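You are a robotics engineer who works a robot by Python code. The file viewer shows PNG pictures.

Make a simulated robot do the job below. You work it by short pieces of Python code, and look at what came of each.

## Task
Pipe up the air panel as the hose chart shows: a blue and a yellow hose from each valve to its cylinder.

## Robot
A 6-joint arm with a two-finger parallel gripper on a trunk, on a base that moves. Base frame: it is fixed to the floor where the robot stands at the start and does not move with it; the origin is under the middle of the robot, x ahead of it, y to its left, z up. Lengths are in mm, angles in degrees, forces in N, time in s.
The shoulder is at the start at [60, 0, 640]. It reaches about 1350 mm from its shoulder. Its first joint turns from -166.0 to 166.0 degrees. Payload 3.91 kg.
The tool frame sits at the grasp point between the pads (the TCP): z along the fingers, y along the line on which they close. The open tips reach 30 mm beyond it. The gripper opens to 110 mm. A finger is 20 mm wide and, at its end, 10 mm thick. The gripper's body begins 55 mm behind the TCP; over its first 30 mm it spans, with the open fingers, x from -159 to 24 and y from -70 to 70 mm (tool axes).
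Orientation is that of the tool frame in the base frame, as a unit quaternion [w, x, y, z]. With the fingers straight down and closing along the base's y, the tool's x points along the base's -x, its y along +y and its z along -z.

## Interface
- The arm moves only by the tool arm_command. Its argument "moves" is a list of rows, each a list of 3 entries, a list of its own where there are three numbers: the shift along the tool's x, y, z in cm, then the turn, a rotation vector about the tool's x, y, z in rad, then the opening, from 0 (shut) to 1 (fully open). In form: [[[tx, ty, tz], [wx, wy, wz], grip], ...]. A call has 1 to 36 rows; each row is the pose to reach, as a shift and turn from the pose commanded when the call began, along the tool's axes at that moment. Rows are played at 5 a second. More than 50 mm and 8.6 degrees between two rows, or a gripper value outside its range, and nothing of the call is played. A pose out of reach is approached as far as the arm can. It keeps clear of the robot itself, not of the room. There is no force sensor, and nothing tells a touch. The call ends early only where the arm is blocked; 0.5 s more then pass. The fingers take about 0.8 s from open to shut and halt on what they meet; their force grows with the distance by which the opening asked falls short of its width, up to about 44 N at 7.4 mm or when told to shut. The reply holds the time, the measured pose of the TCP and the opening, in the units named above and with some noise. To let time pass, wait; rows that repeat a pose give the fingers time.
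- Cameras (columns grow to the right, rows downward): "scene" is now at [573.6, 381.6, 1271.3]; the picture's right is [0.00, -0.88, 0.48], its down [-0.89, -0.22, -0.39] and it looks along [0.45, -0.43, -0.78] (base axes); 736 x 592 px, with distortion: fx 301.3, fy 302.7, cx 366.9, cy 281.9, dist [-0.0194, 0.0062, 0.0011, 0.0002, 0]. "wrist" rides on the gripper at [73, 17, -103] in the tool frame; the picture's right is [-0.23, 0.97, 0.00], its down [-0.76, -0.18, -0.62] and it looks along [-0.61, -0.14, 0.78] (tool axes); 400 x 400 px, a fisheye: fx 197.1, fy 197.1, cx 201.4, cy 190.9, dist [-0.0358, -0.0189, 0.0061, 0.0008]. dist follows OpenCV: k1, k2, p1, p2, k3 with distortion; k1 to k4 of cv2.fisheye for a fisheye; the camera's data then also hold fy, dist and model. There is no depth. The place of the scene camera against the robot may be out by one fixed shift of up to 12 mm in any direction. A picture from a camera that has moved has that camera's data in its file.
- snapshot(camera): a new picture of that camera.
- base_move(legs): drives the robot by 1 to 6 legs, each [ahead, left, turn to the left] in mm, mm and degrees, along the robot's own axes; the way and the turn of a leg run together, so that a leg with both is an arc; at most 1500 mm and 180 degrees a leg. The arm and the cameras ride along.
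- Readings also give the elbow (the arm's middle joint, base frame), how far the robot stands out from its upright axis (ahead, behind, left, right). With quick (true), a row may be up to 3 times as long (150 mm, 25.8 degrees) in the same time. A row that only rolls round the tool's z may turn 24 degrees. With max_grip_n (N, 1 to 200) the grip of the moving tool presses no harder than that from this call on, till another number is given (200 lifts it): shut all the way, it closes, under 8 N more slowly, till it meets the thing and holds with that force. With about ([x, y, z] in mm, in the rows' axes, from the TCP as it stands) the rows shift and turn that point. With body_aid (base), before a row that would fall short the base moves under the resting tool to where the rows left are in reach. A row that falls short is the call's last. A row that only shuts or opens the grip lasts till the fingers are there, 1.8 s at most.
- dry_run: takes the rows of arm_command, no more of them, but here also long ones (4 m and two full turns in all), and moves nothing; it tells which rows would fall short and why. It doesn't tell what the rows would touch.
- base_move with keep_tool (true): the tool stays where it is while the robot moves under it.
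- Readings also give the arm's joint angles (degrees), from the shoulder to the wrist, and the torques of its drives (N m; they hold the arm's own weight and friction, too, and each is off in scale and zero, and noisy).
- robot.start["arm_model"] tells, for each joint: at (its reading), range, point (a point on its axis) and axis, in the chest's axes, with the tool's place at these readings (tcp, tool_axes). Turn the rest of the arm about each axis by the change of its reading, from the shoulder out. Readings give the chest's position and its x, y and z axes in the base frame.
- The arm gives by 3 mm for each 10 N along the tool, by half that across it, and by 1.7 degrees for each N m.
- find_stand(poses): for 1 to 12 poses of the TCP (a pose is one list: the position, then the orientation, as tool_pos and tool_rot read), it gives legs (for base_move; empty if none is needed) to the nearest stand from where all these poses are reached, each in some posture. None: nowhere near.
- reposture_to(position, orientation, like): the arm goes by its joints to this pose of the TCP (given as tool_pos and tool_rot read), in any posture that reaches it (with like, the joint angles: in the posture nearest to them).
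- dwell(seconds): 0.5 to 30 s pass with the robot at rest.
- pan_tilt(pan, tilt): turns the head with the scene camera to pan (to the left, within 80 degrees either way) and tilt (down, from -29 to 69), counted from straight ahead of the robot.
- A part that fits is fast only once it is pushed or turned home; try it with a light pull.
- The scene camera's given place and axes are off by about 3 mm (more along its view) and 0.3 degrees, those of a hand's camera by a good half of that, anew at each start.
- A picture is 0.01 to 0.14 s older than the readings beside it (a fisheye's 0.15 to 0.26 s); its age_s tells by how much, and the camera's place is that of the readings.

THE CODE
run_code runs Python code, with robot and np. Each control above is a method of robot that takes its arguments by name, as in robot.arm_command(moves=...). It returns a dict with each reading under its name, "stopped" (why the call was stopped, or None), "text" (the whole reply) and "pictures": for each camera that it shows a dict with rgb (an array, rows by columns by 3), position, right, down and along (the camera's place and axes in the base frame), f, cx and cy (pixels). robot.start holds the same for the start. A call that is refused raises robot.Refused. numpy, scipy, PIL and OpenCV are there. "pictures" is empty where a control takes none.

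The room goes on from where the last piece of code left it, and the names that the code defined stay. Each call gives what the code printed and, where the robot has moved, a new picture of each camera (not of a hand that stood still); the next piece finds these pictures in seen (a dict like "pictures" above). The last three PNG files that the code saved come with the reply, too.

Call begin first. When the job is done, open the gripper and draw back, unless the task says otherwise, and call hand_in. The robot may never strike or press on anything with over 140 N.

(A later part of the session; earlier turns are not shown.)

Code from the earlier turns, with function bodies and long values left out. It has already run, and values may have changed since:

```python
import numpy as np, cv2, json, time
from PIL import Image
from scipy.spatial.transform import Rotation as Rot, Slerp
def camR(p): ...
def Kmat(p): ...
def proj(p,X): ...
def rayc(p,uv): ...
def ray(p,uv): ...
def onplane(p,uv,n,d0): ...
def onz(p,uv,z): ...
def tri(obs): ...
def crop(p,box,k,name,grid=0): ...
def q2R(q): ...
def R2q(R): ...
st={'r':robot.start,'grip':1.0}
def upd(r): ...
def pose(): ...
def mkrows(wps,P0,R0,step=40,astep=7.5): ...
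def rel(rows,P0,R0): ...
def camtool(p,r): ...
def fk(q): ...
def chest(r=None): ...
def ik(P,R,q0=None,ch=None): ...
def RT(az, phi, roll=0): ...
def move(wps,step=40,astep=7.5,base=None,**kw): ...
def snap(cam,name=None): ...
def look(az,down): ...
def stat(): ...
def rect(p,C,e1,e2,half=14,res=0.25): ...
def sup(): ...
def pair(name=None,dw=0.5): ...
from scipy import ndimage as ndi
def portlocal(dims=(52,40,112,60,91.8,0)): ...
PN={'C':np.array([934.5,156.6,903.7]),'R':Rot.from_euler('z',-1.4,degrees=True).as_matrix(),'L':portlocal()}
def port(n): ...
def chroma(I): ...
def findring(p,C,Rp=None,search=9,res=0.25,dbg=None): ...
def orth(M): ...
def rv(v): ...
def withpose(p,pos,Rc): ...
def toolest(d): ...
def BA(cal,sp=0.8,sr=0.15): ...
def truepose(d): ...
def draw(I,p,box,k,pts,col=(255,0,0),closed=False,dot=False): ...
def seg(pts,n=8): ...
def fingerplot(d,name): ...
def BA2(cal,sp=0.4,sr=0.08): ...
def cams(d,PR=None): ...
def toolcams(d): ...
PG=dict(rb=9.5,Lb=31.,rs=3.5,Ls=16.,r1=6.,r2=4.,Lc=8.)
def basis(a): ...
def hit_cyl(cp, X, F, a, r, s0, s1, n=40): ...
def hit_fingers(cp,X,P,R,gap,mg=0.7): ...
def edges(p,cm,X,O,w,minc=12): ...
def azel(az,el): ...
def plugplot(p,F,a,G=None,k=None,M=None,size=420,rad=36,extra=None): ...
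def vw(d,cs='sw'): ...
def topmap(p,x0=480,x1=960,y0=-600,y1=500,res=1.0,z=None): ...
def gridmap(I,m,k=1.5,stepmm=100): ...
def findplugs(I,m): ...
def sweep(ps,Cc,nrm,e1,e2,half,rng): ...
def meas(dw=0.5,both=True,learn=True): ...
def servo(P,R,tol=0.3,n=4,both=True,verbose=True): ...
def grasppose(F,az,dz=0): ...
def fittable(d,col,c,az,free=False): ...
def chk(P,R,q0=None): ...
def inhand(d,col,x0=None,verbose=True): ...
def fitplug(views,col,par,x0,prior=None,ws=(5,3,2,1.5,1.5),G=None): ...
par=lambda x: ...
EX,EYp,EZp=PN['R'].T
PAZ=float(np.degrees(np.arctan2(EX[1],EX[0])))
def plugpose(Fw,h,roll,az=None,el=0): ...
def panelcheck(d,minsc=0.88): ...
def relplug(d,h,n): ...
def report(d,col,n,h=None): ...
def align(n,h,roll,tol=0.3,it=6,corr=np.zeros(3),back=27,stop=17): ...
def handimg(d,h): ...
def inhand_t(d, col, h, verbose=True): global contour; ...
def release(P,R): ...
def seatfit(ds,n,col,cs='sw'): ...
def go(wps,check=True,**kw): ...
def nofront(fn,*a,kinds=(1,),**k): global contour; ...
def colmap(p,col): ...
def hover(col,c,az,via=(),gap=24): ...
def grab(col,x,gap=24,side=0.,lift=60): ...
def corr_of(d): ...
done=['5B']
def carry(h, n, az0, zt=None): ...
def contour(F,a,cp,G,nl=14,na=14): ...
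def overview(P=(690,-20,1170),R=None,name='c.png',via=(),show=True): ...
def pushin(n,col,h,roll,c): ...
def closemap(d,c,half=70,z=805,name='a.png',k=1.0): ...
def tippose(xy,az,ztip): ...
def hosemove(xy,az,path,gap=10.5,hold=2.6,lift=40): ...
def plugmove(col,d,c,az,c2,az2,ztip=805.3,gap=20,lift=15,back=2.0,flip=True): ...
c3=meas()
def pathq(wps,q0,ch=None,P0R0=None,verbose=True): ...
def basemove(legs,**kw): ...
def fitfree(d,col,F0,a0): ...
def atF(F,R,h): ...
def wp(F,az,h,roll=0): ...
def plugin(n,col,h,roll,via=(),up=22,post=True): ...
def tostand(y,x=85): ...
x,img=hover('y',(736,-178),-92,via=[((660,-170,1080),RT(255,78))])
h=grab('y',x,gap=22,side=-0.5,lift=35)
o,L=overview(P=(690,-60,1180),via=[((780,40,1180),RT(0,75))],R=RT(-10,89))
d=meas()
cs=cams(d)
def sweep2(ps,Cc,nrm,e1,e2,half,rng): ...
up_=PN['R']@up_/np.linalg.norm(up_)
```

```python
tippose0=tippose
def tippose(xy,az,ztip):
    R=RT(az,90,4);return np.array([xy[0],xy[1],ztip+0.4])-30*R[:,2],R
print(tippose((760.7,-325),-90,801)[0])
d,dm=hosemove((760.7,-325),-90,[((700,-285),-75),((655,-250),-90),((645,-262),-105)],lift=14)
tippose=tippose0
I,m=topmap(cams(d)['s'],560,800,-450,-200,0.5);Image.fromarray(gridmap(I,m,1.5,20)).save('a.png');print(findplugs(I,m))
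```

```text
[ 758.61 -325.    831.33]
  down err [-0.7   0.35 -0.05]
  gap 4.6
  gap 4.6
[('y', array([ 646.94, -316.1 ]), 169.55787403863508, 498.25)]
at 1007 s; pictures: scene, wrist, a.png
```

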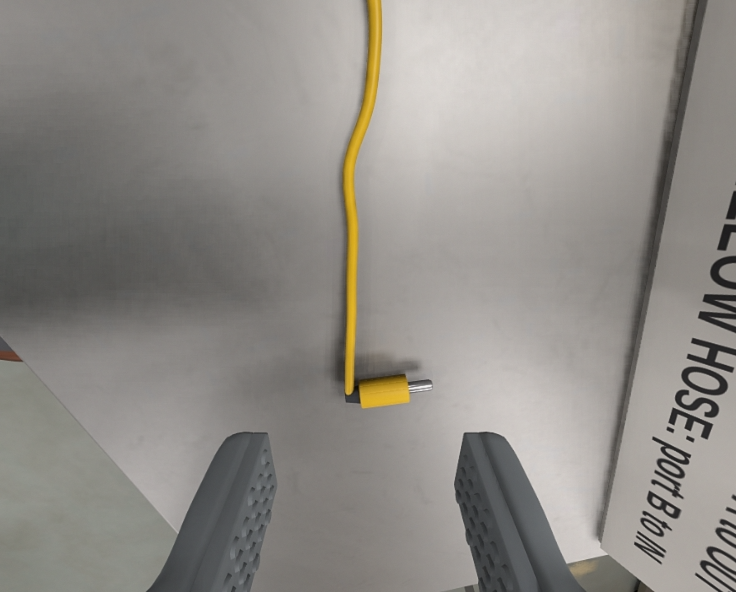

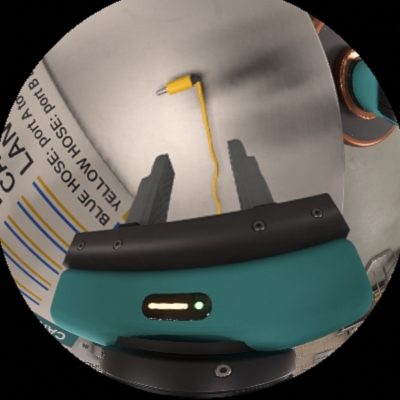

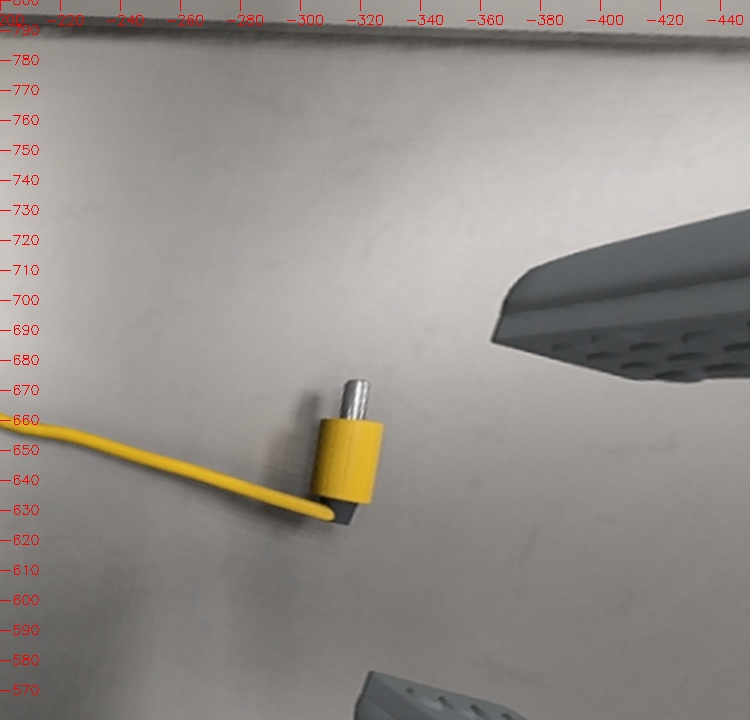

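```python
assert go([(*tippose((640,-290),-140,900),0.35),(*tippose((650,-312),176,870),0.35)]);d=meas()
d=plugmove('y',d,(647,-316),-4,(626,-326),-108,ztip=802.0,gap=19,lift=12,back=-5.0)
I,m=topmap(cams(d)['s'],560,720,-420,-220,0.4);Image.fromarray(gridmap(I,m,1.5,20)).save('a.png');L=findplugs(I,m);print(L)
```

```text
plug [ 659.61 -317.38  807.42   -9.43   -0.48] [(67, 0.14), (71, 0.3)] [0.07 0.05 0.26 0.2  0.69]
  down err [-0.23 -0.17  0.67]
  gap 13.5
[('y', array([ 626.17, -323.73]), -106.95337681387394, 395.36000000000007)]
at 1023 s; pictures: scene, wrist, a.png
```

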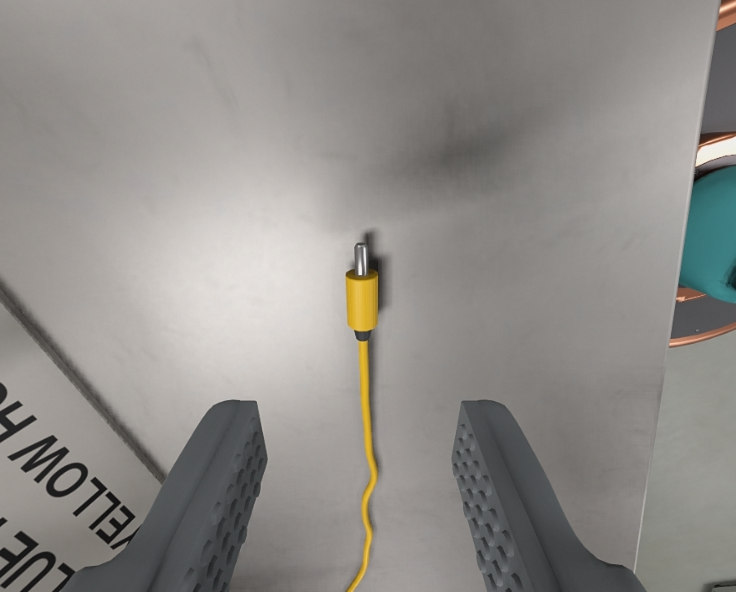

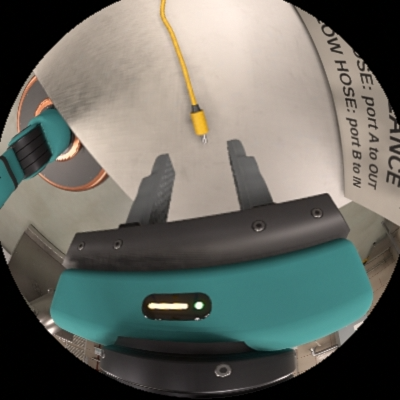

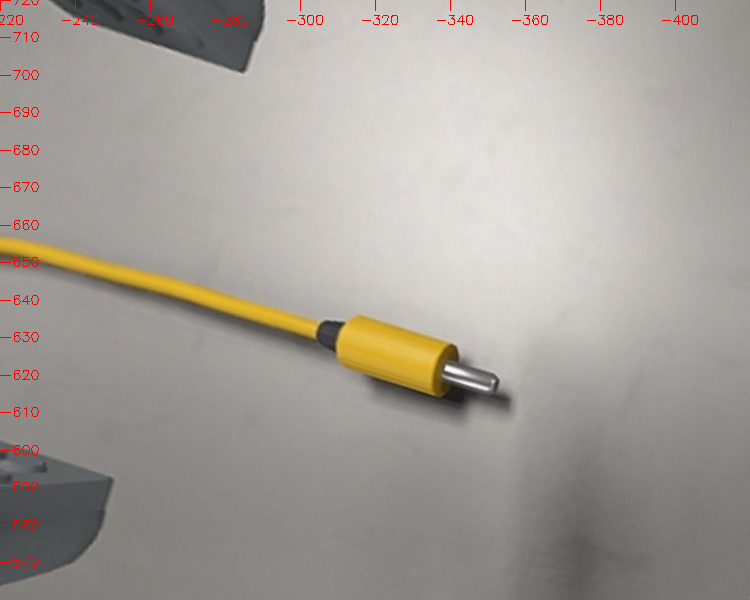

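```python
print(pose())
```

```text
(array([ 623.5, -330. ,  912.8]), array([[ 0.31,  0.95,  0.01],
       [ 0.95, -0.31,  0.  ],
       [ 0.  ,  0.01, -1.  ]]))
at 1023 s; pictures: none, as the robot has not moved
```

```python
assert go([(pose()[0]+[0,0,150],pose()[1])])
tostand(365)
print(st['r']['robot x, y, heading'])
x,img=hover('y',(626,-324),-107,via=[((620,100,1180),RT(200,90),0.33),((630,-220,1080),RT(245,78))])
print(x); 
try:
    Image.fromarray(img).save('a.png')
except Exception as e: print(e)
```

```text
base [84.1, 357.9, 0.1] None
[84.0, 357.8, 0.1]
plug [ 621.69 -338.22  807.41 -107.31   -0.05] [(84, 0.22), (84, 0.19)] [0.03 0.06 0.05 0.1  0.11]
[ 621.69 -338.22  807.41 -107.31   -0.05]
at 1039 s; pictures: scene, wrist, a.png
```

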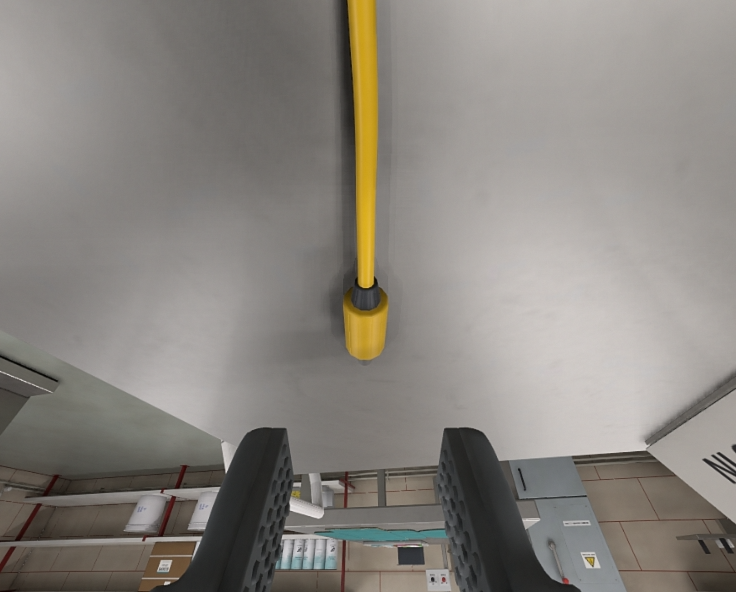

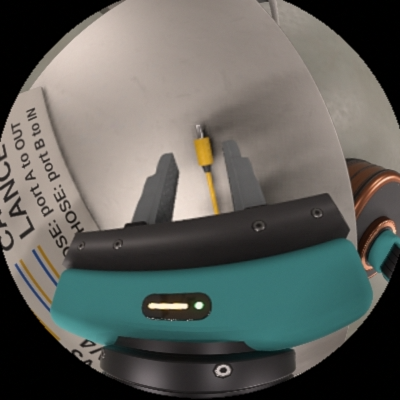

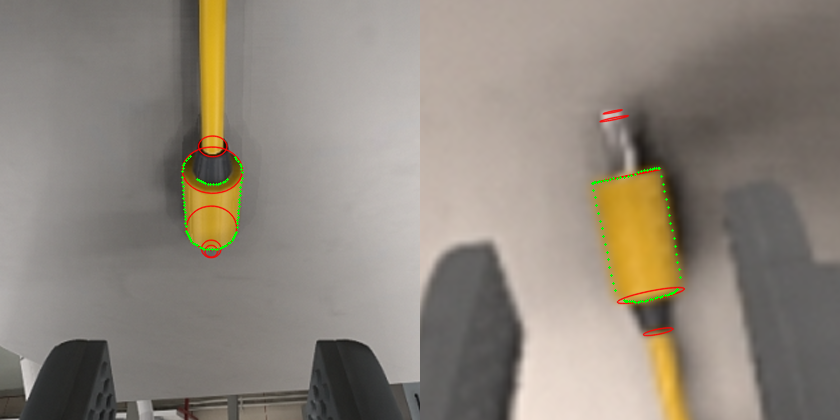

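```python
h=grab('y',x,gap=24,lift=45)
print(h['x'],h['rs'])
Image.fromarray(h['img']).save('a.png')
```

```text
grasp err [-0.36 -0.1   0.68]
in hand fwd,left,up,yaw,pitch [-0.43 -0.06 -0.88  0.16  0.09] [(59, 0.45), (31, 0.19)] gap 13.5
[-0.43 -0.06 -0.88  0.16  0.09] [(59, 0.45), (31, 0.19)]
at 1045 s; pictures: scene, wrist, a.png
```

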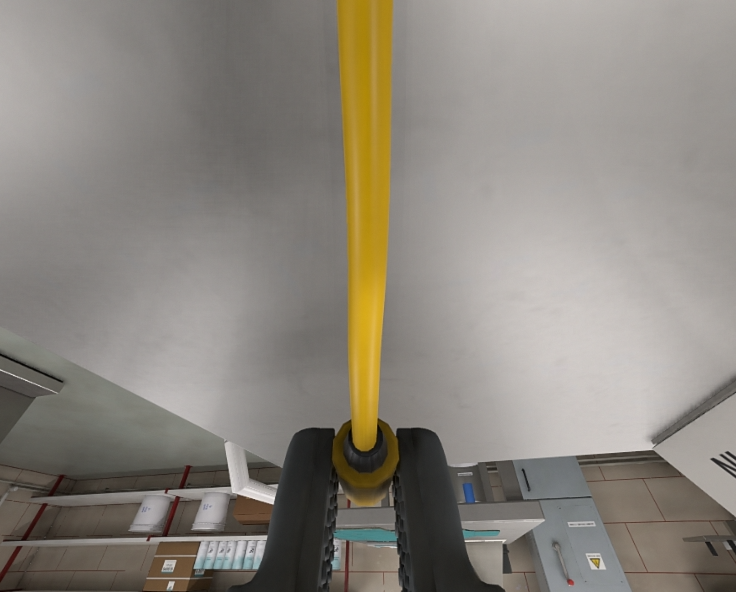

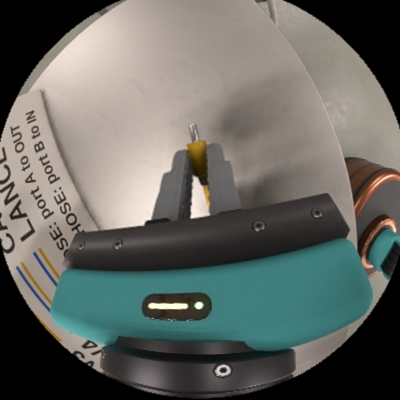

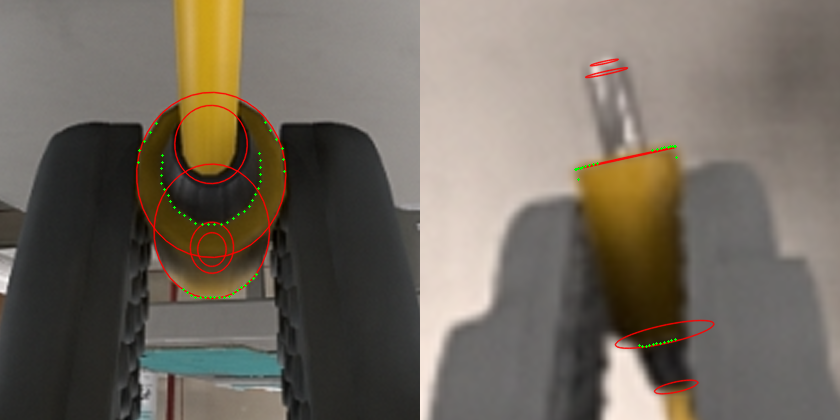

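```python
ok=go([wp((580,-240,890),235,h),wp((520,-90,930),205,h),wp((520,90,980),165,h),wp((600,230,1050),110,h),wp((720,250,1095),55,h),wp((815,190,1100),15,h),wp(port('LA_I')-70*EX+[0,0,30],PAZ,h)],step=22,astep=6)
print(ok,pose()[0],st['r']['joint angles'])
```

```text
True [ 842.7  162.2 1105.8] [17.7, 5.3, 0.0, 82.1, 6.4, 70.2, 163.4]
at 1057 s; pictures: scene, wrist
```

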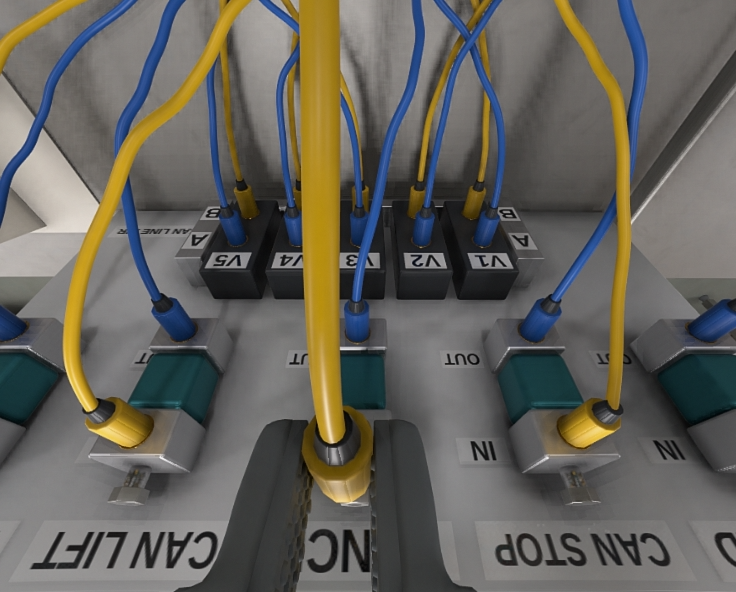

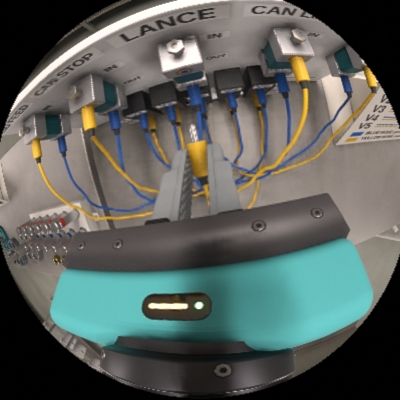

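```python
dv=plugin('LA_I','y',h,0,up=26)
```

```text
in hand fwd,left,up,yaw,pitch [-0.49  0.06 -0.93  0.33  0.25] [(74, 0.63), (37, 0.29)] gap 13.5
   tip err [-0.15 -0.1   0.25] ang [-0.16 -0.19]
   tip in [5.36 0.02 0.33] -0.81
   push: lag 5.44 F [0.06 0.13 0.45] [-0.17 -1.06] -3.24
   seat [ 0.09 -0.06  0.57 -0.36  0.41] [(72, 0.29), (48, 0.32)]
at 1070 s; pictures: scene, wrist, b.png
```

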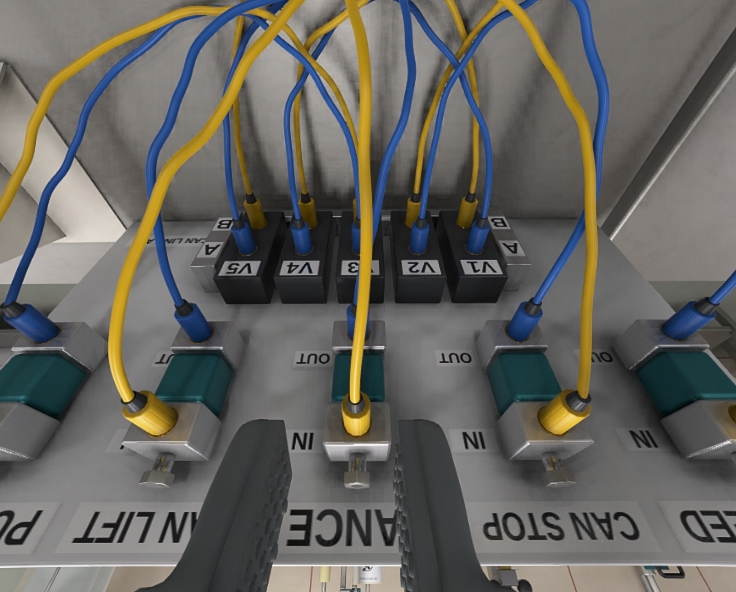

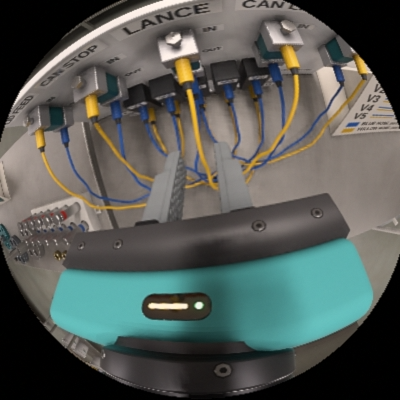

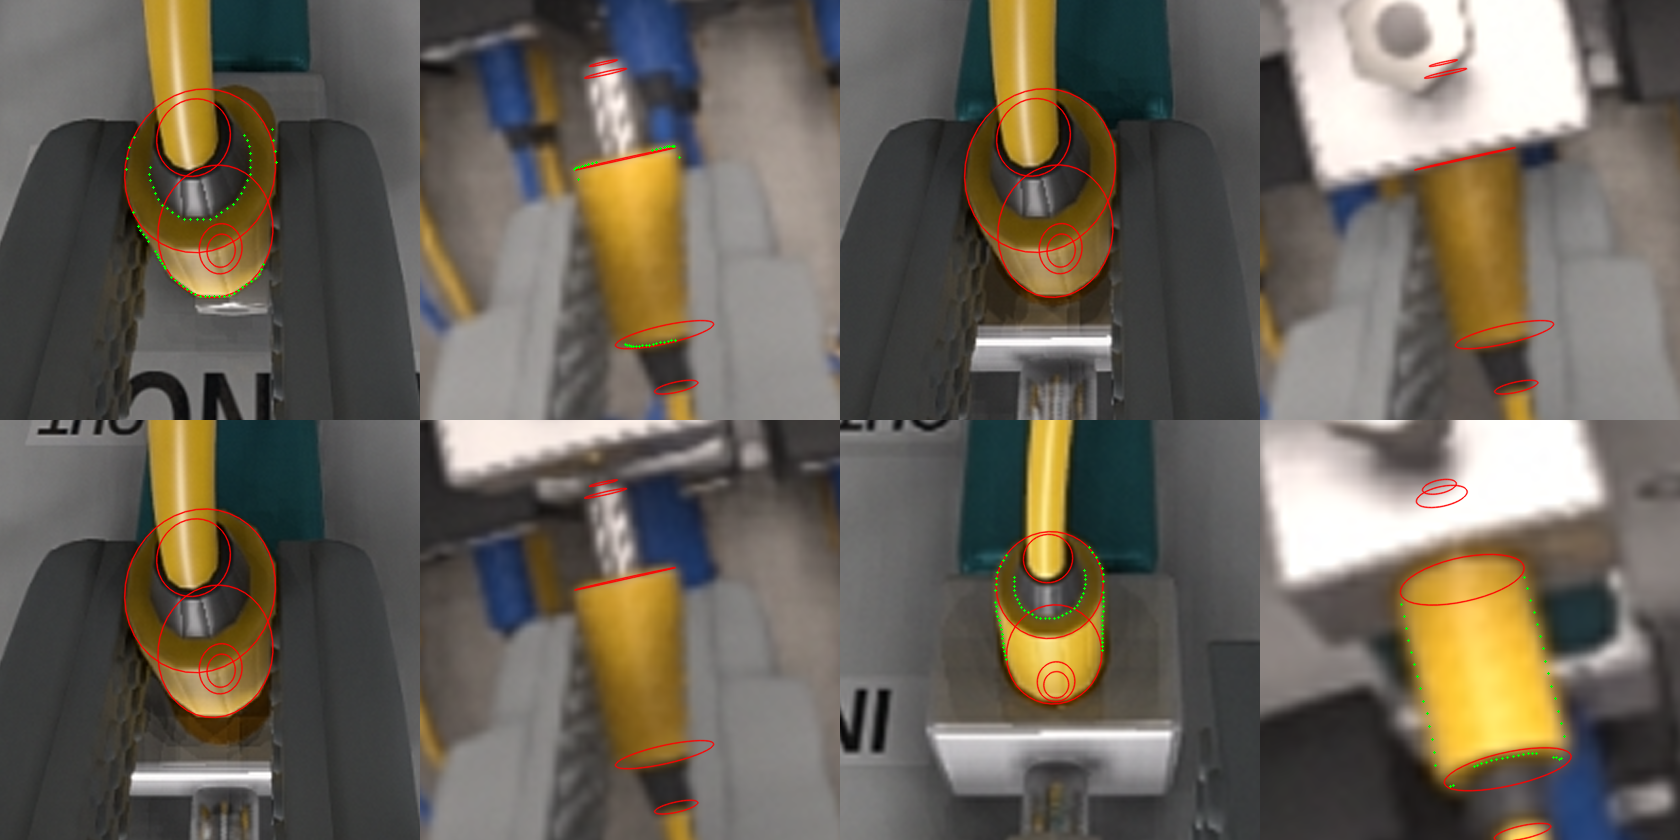

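```python
print(done)
names=[f'{i}{c}' for i in range(1,6) for c in 'AB']+[a+'_'+b for a in('LF','CS','LA','CL','PU') for b in 'OI']
colof=lambda n:'b' if n[-1] in 'AO' else 'y'
for n in names:
    try:
        x,rs,img=nofront(seatfit,[dv],n,colof(n));print(n,port(n),x,rs)
    except Exception as e: print(n,'err',e)
```

```text
['5B', '1B', '5A', '2B', '1A', '2A', '4B', '4A', '3B', '3A', 'PU_O', 'PU_I', 'CS_O', 'CS_I', 'LF_O', 'CL_O', 'LF_I', 'LA_O', 'CL_I', 'LA_I']
1A [940.51 263.13 897.6 ] [-0.21  0.53 -0.9   1.29 -1.16] [(54, 0.34), (54, 0.37)]
1B [940.5  263.11 857.61] [-0.59  0.23 -0.63  0.62 -1.04] [(54, 0.28), (54, 0.61)]
2A [938.88 211.18 897.62] [-0.02  0.33 -1.5   0.43 -1.59] [(56, 0.22), (54, 0.43)]
2B [938.87 211.17 857.63] [-0.71  0.08 -0.15  1.1  -0.29] [(40, 0.3), (41, 0.42)]
3A [937.25 159.24 897.63] [-0.61  0.18 -0.1   0.77 -0.26] [(29, 0.14), (34, 0.49)]
3B [937.24 159.23 857.65] [-1.09 -0.48  0.07  0.62  1.03] [(18, 0.34), (34, 0.39)]
4A [935.63 107.3  897.65] [-0.26 -0.39 -1.03 -0.38 -1.29] [(56, 0.26), (54, 0.5)]
4B [935.62 107.28 857.66] [-1.81 -0.16 -0.14 -0.29 -3.25] [(54, 0.2), (29, 0.61)]
5A [934.    55.35 897.67] [-0.32 -0.41 -0.41 -0.95  0.1 ] [(56, 0.27), (54, 0.42)]
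5B [933.99  55.34 857.68] [-1.05 -0.33 -0.13 -0.98 -1.39] [(52, 0.25), (40, 0.53)]
LF_O [944.35 383.07 989.53] [-0.22  1.09 -0.31  1.86 -1.33] [(56, 0.23), (54, 0.56)]
LF_I [ 944.37  383.09 1049.53] [ 1.68  0.27  0.18 -6.96  3.42] [(0, 0), (54, 0.42)]
CS_O [940.85 271.17 989.57] [ 0.24  0.78 -0.69  0.94 -0.77] [(56, 0.24), (54, 0.45)]
CS_I [ 940.86  271.19 1049.57] [-0.06  0.45 -0.17  0.99 -1.02] [(55, 0.23), (46, 0.4)]
LA_O [937.34 159.27 989.6 ] [-0.65  0.09  0.04  0.72 -0.52] [(38, 0.44), (25, 0.48)]
LA_I [ 937.36  159.29 1049.61] [ 0.09 -0.06  0.57 -0.36  0.41] [(72, 0.29), (48, 0.32)]
CL_O [933.84  47.37 989.64] [-0.04 -0.33 -0.3  -0.29 -0.25] [(56, 0.22), (54, 0.45)]
CL_I [ 933.85   47.39 1049.65] [-0.07 -0.47  0.02 -0.96 -0.1 ] [(55, 0.34), (46, 0.33)]
PU_O [930.33 -64.54 989.68] [-0.16 -0.86 -0.48 -1.66 -0.82] [(53, 0.22), (54, 0.61)]
PU_I [ 930.35  -64.52 1049.69] [ 1.45 -0.98  0.48  7.2   4.99] [(0, 0), (53, 0.52)]
at 1070 s; pictures: none, as the robot has not moved
```

```python
P0,R0=pose();print(P0,R0,cams(dv)['s']['position'] if 'position' in cams(dv)['s'] else cams(dv)['s'].keys())
views=[dv]
for dy in (112,224,56,-56,-112,-224):
    Pv=P0+dy*EYp+[0,0,12]
    assert go([(Pv,R0,1.0)],step=30);views.append(meas(learn=False))
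print(pose()[0])
```

```text
[ 827.9  162.2 1117. ] [[ 0.92 -0.04  0.38]
 [-0.04 -1.   -0.02]
 [ 0.38  0.   -0.93]] [ 759.36  171.51 1111.16]
Traceback (most recent call last):
  File "code97", line 6, in <module>
    assert go([(Pv,R0,1.0)],step=30);views.append(meas(learn=False))
           ~~^^^^^^^^^^^^^^^^^^^^^^^
  File "code42", line 9, in go
    if not ok and not(abs(q[6])<=abs(st['r']['joint angles'][6]) and abs(st['r']['joint angles'][6])>170): raise RuntimeError(f'joint limit {P} {q}')
                                                                                                           ^^^^^^^^^^^^^^^^^^^^^^^^^^^^^^^^^^^^^^^^^^
RuntimeError: joint limit [ 831.8   273.88 1129.23] [  7.54   2.74   0.    82.55   1.52  72.78 175.03]
at 1070 s; pictures: none, as the robot has not moved
```

```python
Rz=lambda a:Rot.from_euler('z',a,degrees=True).as_matrix()
views=[dv]
for dy,a in ((-56,0),(-130,0),(-210,0),(40,0),(110,14),(200,24)):
    Pv=P0+dy*EYp+[0,0,14]
    assert go([(Pv,Rz(a)@R0,1.0)],step=30);views.append(meas(learn=False))
print(pose()[0])
Image.fromarray(np.vstack([np.hstack([v['s']['rgb'] for v in views[1:3]]),np.hstack([v['s']['rgb'] for v in views[3:5]])])).save('a.png')
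for n in names:
    good=[];out=[]
    for v in views:
        try:
            x,rs,img=nofront(seatfit,[v],n,colof(n))
            if rs[0][0]>=45 and rs[1][0]>=45 and rs[0][1]<0.5 and rs[1][1]<0.7: good.append(v);out.append(round(x[0],1))
        except Exception as e: pass
    if good:
        x,rs,img=nofront(seatfit,good,n,colof(n));print(n,len(good),x,out)
    else: print(n,'no good view')
```

```text
[ 835.2  362.4 1132.1]
1A 5 [-0.27 -0.04 -0.07 -0.15  0.08] [np.float64(-0.2), np.float64(-0.5), np.float64(-0.1), np.float64(-0.1), np.float64(-0.0)]
1B 2 [-0.42  0.43 -0.77  0.79 -0.91] [np.float64(-0.6), np.float64(0.1)]
2A 5 [-0.23 -0.08  0.03 -0.24  0.14] [np.float64(-0.0), np.float64(-0.1), np.float64(-0.2), np.float64(-0.3), np.float64(-0.3)]
2B 1 [ 0.1   0.37 -0.64 -0.33  1.15] [np.float64(0.1)]
3A 4 [-0.31 -0.14 -0.12 -0.26  0.09] [np.float64(-0.4), np.float64(-0.8), np.float64(-0.7), np.float64(-0.4)]
3B 2 [-0.3  -0.21  0.01 -0.52  0.37] [np.float64(-0.4), np.float64(0.5)]
4A 5 [-0.47 -0.17 -0.47 -0.18 -1.06] [np.float64(-0.3), np.float64(-0.2), np.float64(-0.5), np.float64(-0.0), np.float64(-0.5)]
4B no good view
5A 4 [-0.31 -0.26 -0.21 -0.29  0.07] [np.float64(-0.3), np.float64(-0.4), np.float64(-0.4), np.float64(-0.4)]
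5B 2 [-0.49 -0.21 -0.04 -0.05  0.63] [np.float64(-0.3), np.float64(-0.6)]
LF_O 3 [-0.41  0.76 -0.24  1.84 -1.65] [np.float64(-0.2), np.float64(-0.1), np.float64(-0.2)]
LF_I 3 [ 0.02  0.12  0.16  0.49 -0.31] [np.float64(0.4), np.float64(0.4), np.float64(0.3)]
CS_O 4 [-0.19  0.44 -0.28  0.95 -0.73] [np.float64(0.2), np.float64(-0.1), np.float64(-0.4), np.float64(-0.1)]
CS_I 3 [-0.05  0.21  0.09  0.42 -0.43] [np.float64(-0.1), np.float64(-0.4), np.float64(0.1)]
LA_O 4 [-0.26 -0.05 -0.03  0.34 -0.14] [np.float64(-0.7), np.float64(-0.3), np.float64(-0.6), np.float64(-0.4)]
LA_I 5 [ 0.02  0.01  0.25 -0.21 -0.22] [np.float64(0.1), np.float64(-0.1), np.float64(-0.2), np.float64(-0.0), np.float64(0.1)]
CL_O 4 [-0.22 -0.22 -0.08 -0.27 -0.09] [np.float64(-0.0), np.float64(-0.6), np.float64(-0.2), np.float64(-0.1)]
CL_I 5 [ 0.06 -0.1   0.29  0.06  0.49] [np.float64(-0.1), np.float64(-0.1), np.float64(0.2), np.float64(-0.1), np.float64(0.2)]
PU_O 3 [-0.13 -0.66 -0.43 -1.04 -0.79] [np.float64(-0.2), np.float64(0.0), np.float64(-0.2)]
PU_I 1 [ 0.22 -0.14  0.12 -0.21  0.38] [np.float64(0.2)]
at 1082 s; pictures: scene, wrist, a.png
```

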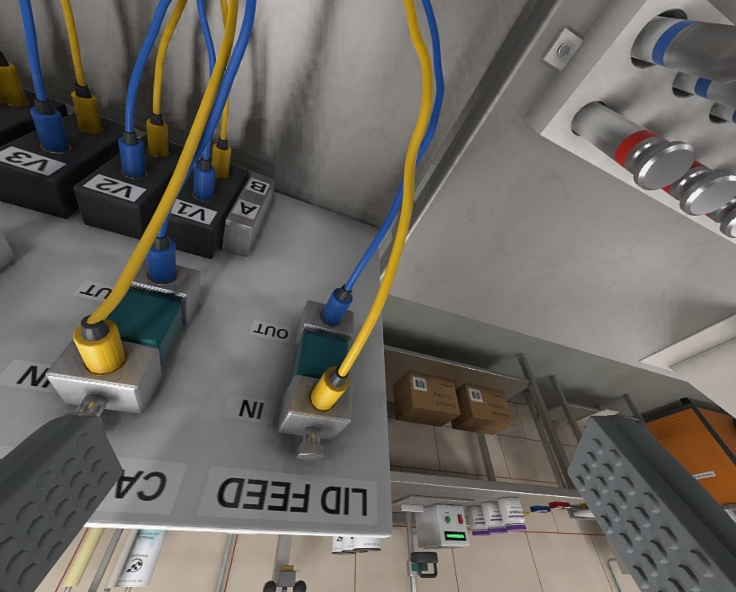

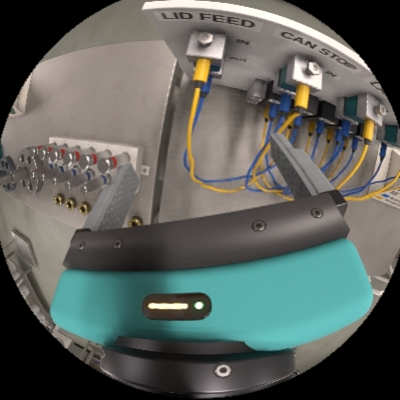

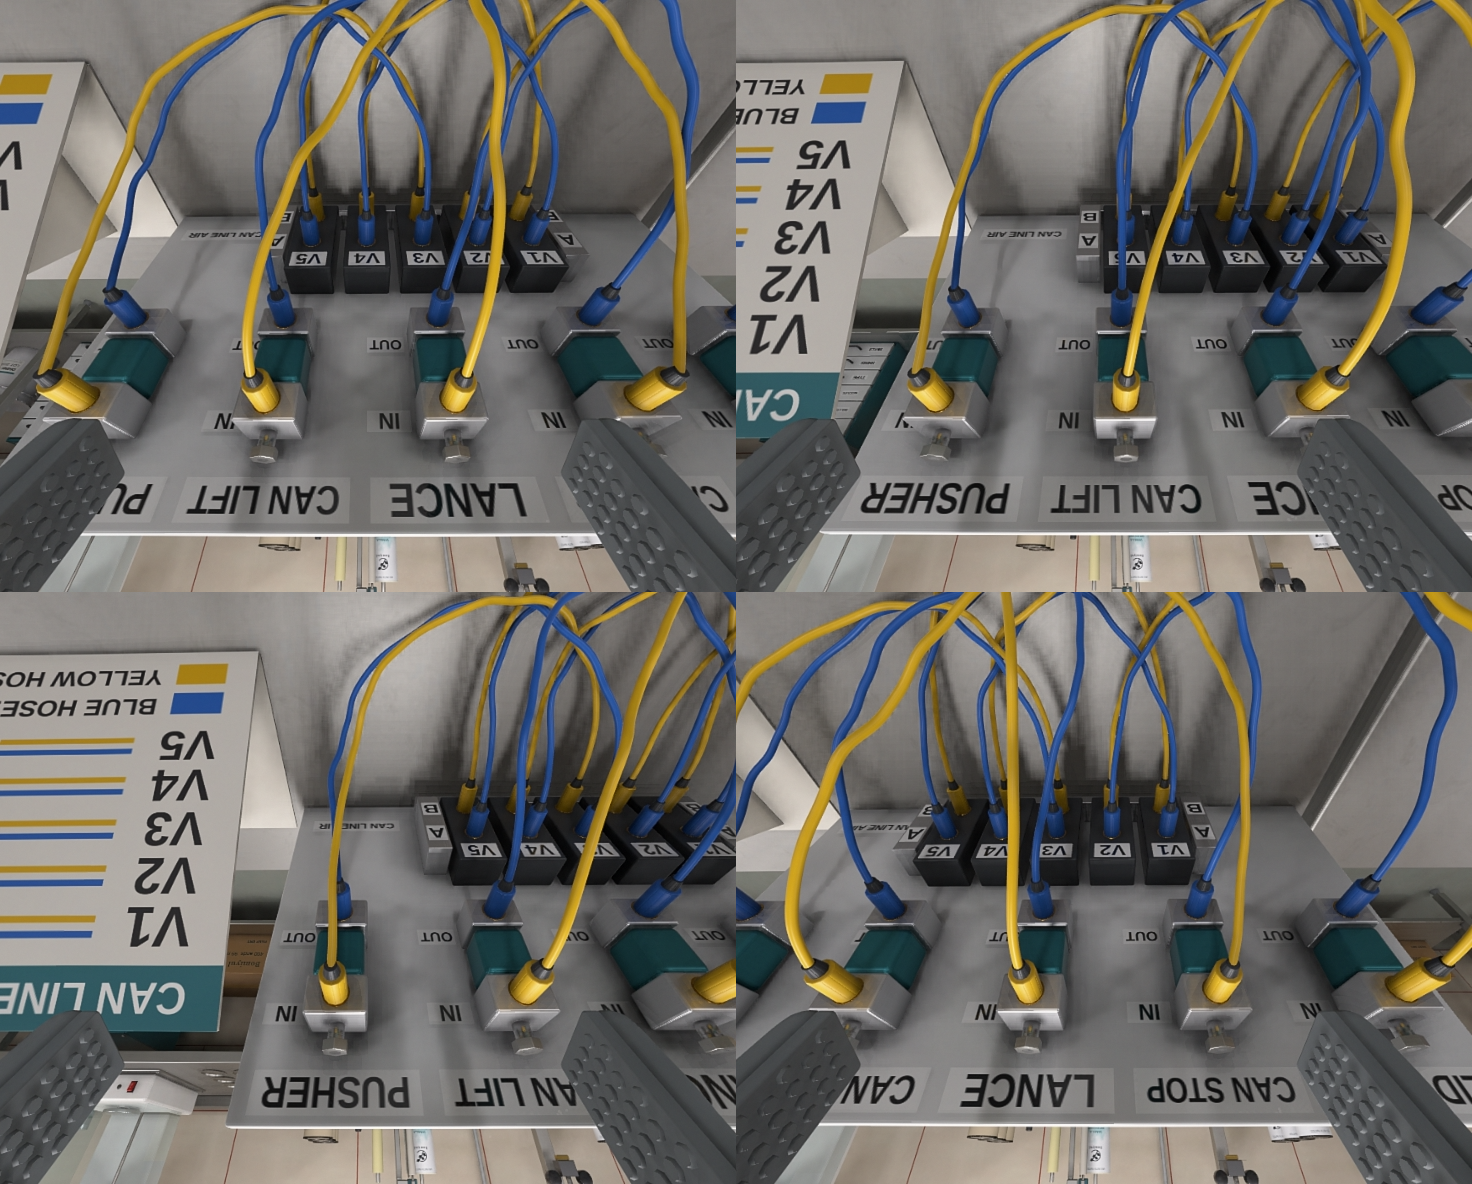

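```python
for n in ('1B','2B','3B','4B','5B'):
    x,rs,img=nofront(seatfit,views,n,'y');print(n,x,rs)
    if n=='4B':
        k=img.shape[1]//2
        Image.fromarray(np.vstack([img[:,:k][:, :k//7*4] if False else img[:,:img.shape[0]*4],img[:,img.shape[0]*4:img.shape[0]*8],img[:,img.shape[0]*8:img.shape[0]*12]])).save('a.png')
for v in views:
    x,rs,img=nofront(seatfit,[v],'4B','y');print(x,rs)
```

```text
1B [-0.66  0.06 -0.26  0.67 -1.06] [(54, 0.31), (54, 0.61), (54, 0.26), (54, 0.58), (31, 0.56), (53, 0.46), (34, 0.37), (32, 0.48), (50, 0.39), (40, 0.42), (48, 0.55), (20, 0.96), (51, 0.44), (42, 0.56)]
2B [-0.38 -0.01 -0.13  0.2   0.34] [(40, 0.39), (40, 0.33), (26, 0.32), (42, 0.53), (53, 0.26), (52, 0.49), (38, 0.25), (47, 0.5), (42, 0.51), (28, 0.56), (34, 0.28), (38, 0.79), (54, 0.27), (42, 0.44)]
3B [-0.47 -0.23 -0.   -0.32  0.31] [(16, 0.64), (33, 0.53), (34, 0.32), (40, 0.43), (53, 0.29), (54, 0.39), (54, 0.29), (16, 0.41), (40, 0.51), (28, 0.64), (54, 0.24), (39, 0.55), (54, 0.33), (54, 0.71)]
4B [-0.82 -0.17 -0.34 -0.17 -1.06] [(54, 0.32), (27, 0.48), (46, 0.55), (24, 0.58), (34, 0.57), (42, 0.45), (28, 0.42), (31, 0.82), (32, 0.4), (36, 0.44), (27, 0.33), (26, 0.43), (25, 0.51), (53, 0.65)]
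5B [-0.56 -0.33 -0.14 -0.62  0.04] [(53, 0.32), (41, 0.51), (49, 0.49), (27, 0.56), (4, 1.25), (40, 0.66), (54, 0.27), (54, 0.6), (54, 0.21), (53, 0.58), (43, 0.27), (25, 0.64), (0, 0), (36, 0.61)]
[-1.81 -0.16 -0.14 -0.29 -3.25] [(54, 0.2), (29, 0.61)]
[-2.43 -0.2   0.15  0.53 -4.59] [(51, 0.31), (26, 0.53)]
[-1.07 -0.5   0.06 -1.52 -0.87] [(35, 0.5), (42, 0.48)]
[-0.34  0.1  -0.24 -0.59  1.16] [(28, 0.42), (32, 0.77)]
[-1.07  0.44  0.07  1.15 -1.57] [(33, 0.38), (37, 0.42)]
[-0.34 -0.3   0.02  0.35  0.7 ] [(27, 0.29), (26, 0.43)]
[ 0.57 -0.85 -1.21  0.53  0.68] [(27, 0.22), (39, 0.5)]
at 1082 s; pictures: a.png
```

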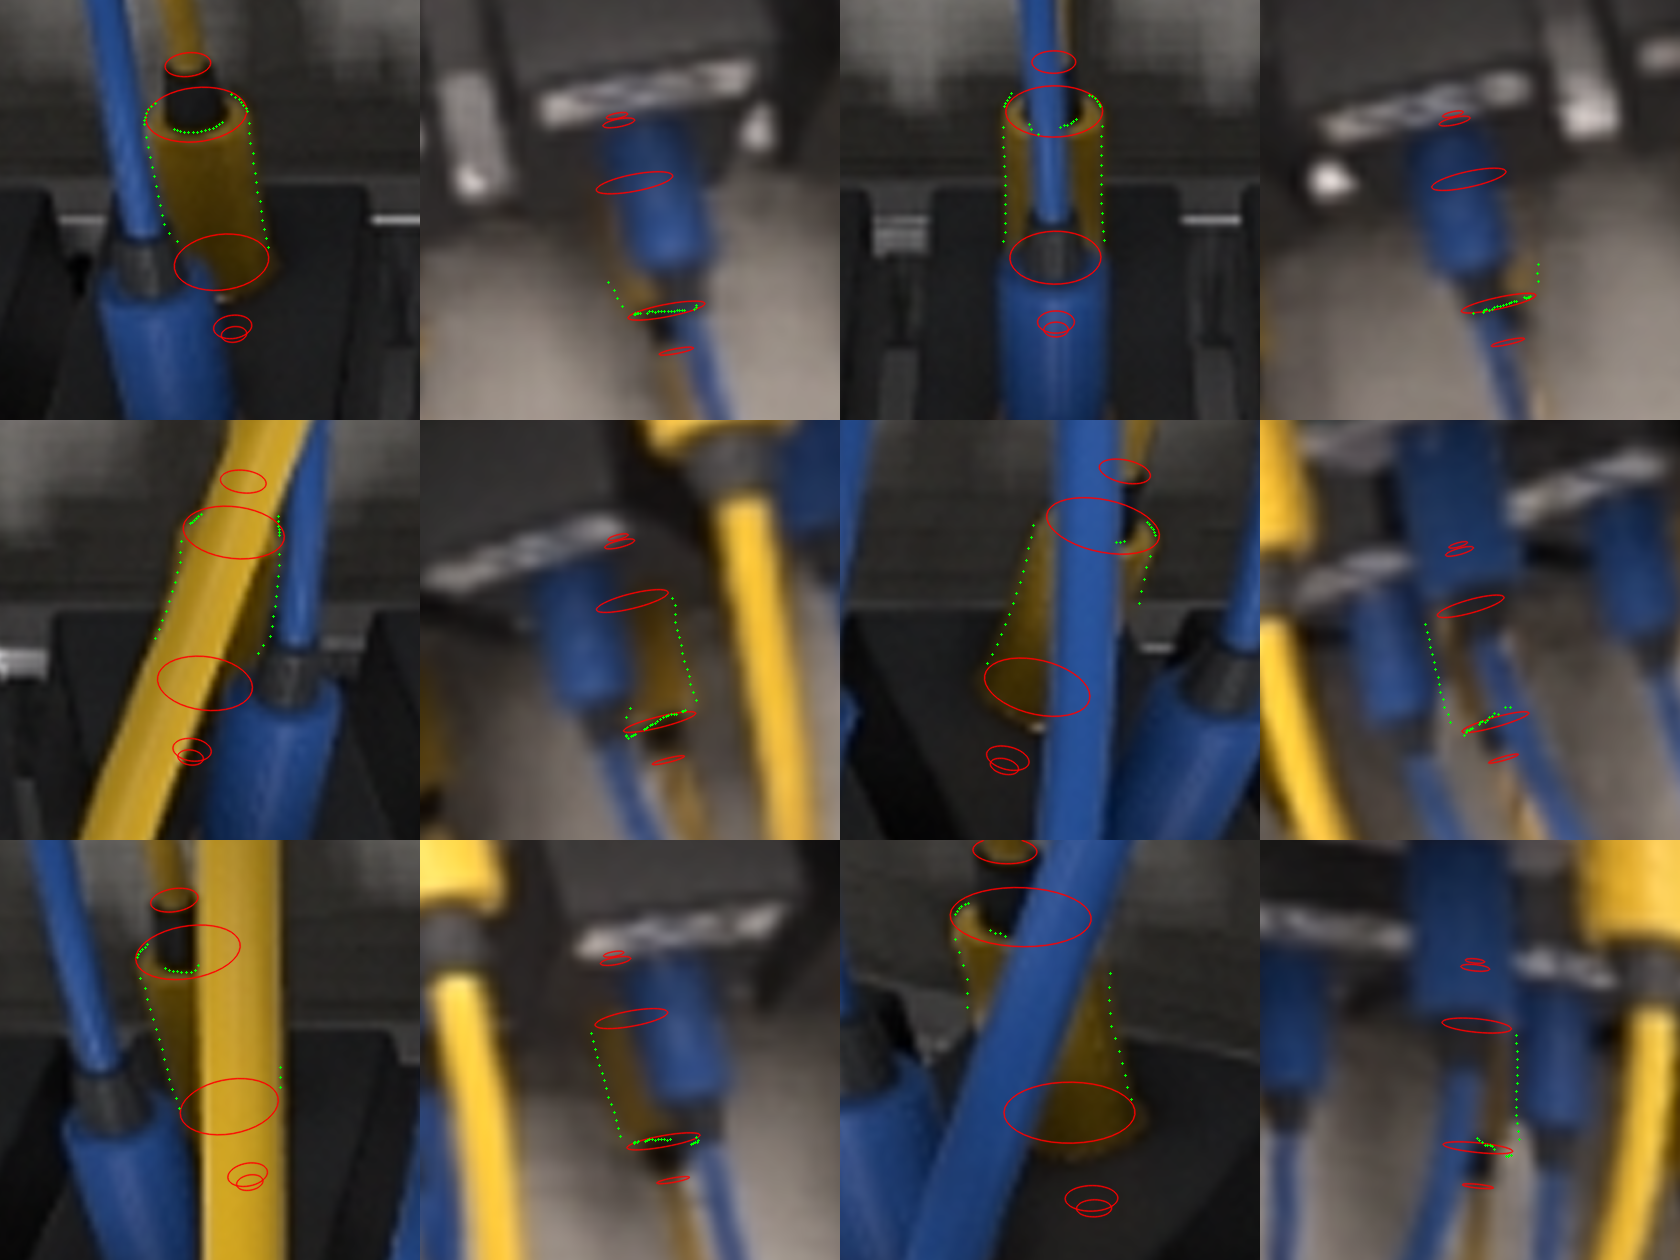

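```python
def depthfit(ds,n,col,cs='s'):
    V=sum([vw(d,cs) for d in ds],[])
    par=lambda x:(port(n)+PN['R']@x[:3],azel(PAZ+x[3],x[4]),PG)
    x,rs,sd,M=fitplug(V,col,par,np.zeros(5),lambda x:np.r_[x[1]/0.4,x[2]/0.005,x[3]/1.0,x[4]/0.01],ws=(3,2,1.5))
    return x,rs
for n in names[:10]:
    o=[]
    for v in views:
        try:
            x,rs=nofront(depthfit,[v],n,colof(n));o.append(f'{x[0]:5.1f}' if rs[0][0]>=48 and rs[0][1]<0.45 else '   . ')
        except Exception as e: o.append('  err')
    print(n,' '.join(o))
```

```text
1A  -0.5  -0.5  -0.4    .   -0.4  -0.5    . 
1B  -0.7  -0.6    .     .   -0.7    .     . 
2A  -0.6    .   -0.5  -0.2  -0.3  -0.5  -0.3
2B    .     .   -0.7    .     .     .   -0.4
3A    .   -0.6  -0.7    .     .   -0.7  -0.2
3B    .     .   -0.8  -0.6    .   -0.6  -0.3
4A  -0.6  -0.4  -0.6    .     .     .     . 
4B  -0.9    .     .     .     .     .     . 
5A  -0.7  -0.6    .   -0.6  -0.6    .     . 
5B  -0.7    .     .   -0.9  -0.7    .     .
at 1082 s; pictures: none, as the robot has not moved
```

```python
assert go([((780,250,1180),RT(10,75),1.0),((740,160,1160),RT(0,82),1.0)],step=30)
o1=meas(learn=False)
assert go([((720,60,1140),RT(0,82),1.0)],step=30)
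o2=meas(learn=False)
assert go([((720,250,1140),RT(12,82),1.0)],step=30)
o3=meas(learn=False)
for o,nm in zip((o1,o2,o3),'abc'):
    I=np.ascontiguousarray(o['s']['rgb'][::-1,::-1]);Image.fromarray(cv2.resize(I,None,fx=2,fy=2,interpolation=cv2.INTER_CUBIC)).save(nm+'.png')
```

```text
at 1089 s; pictures: scene, wrist, a.png, b.png, c.png
```

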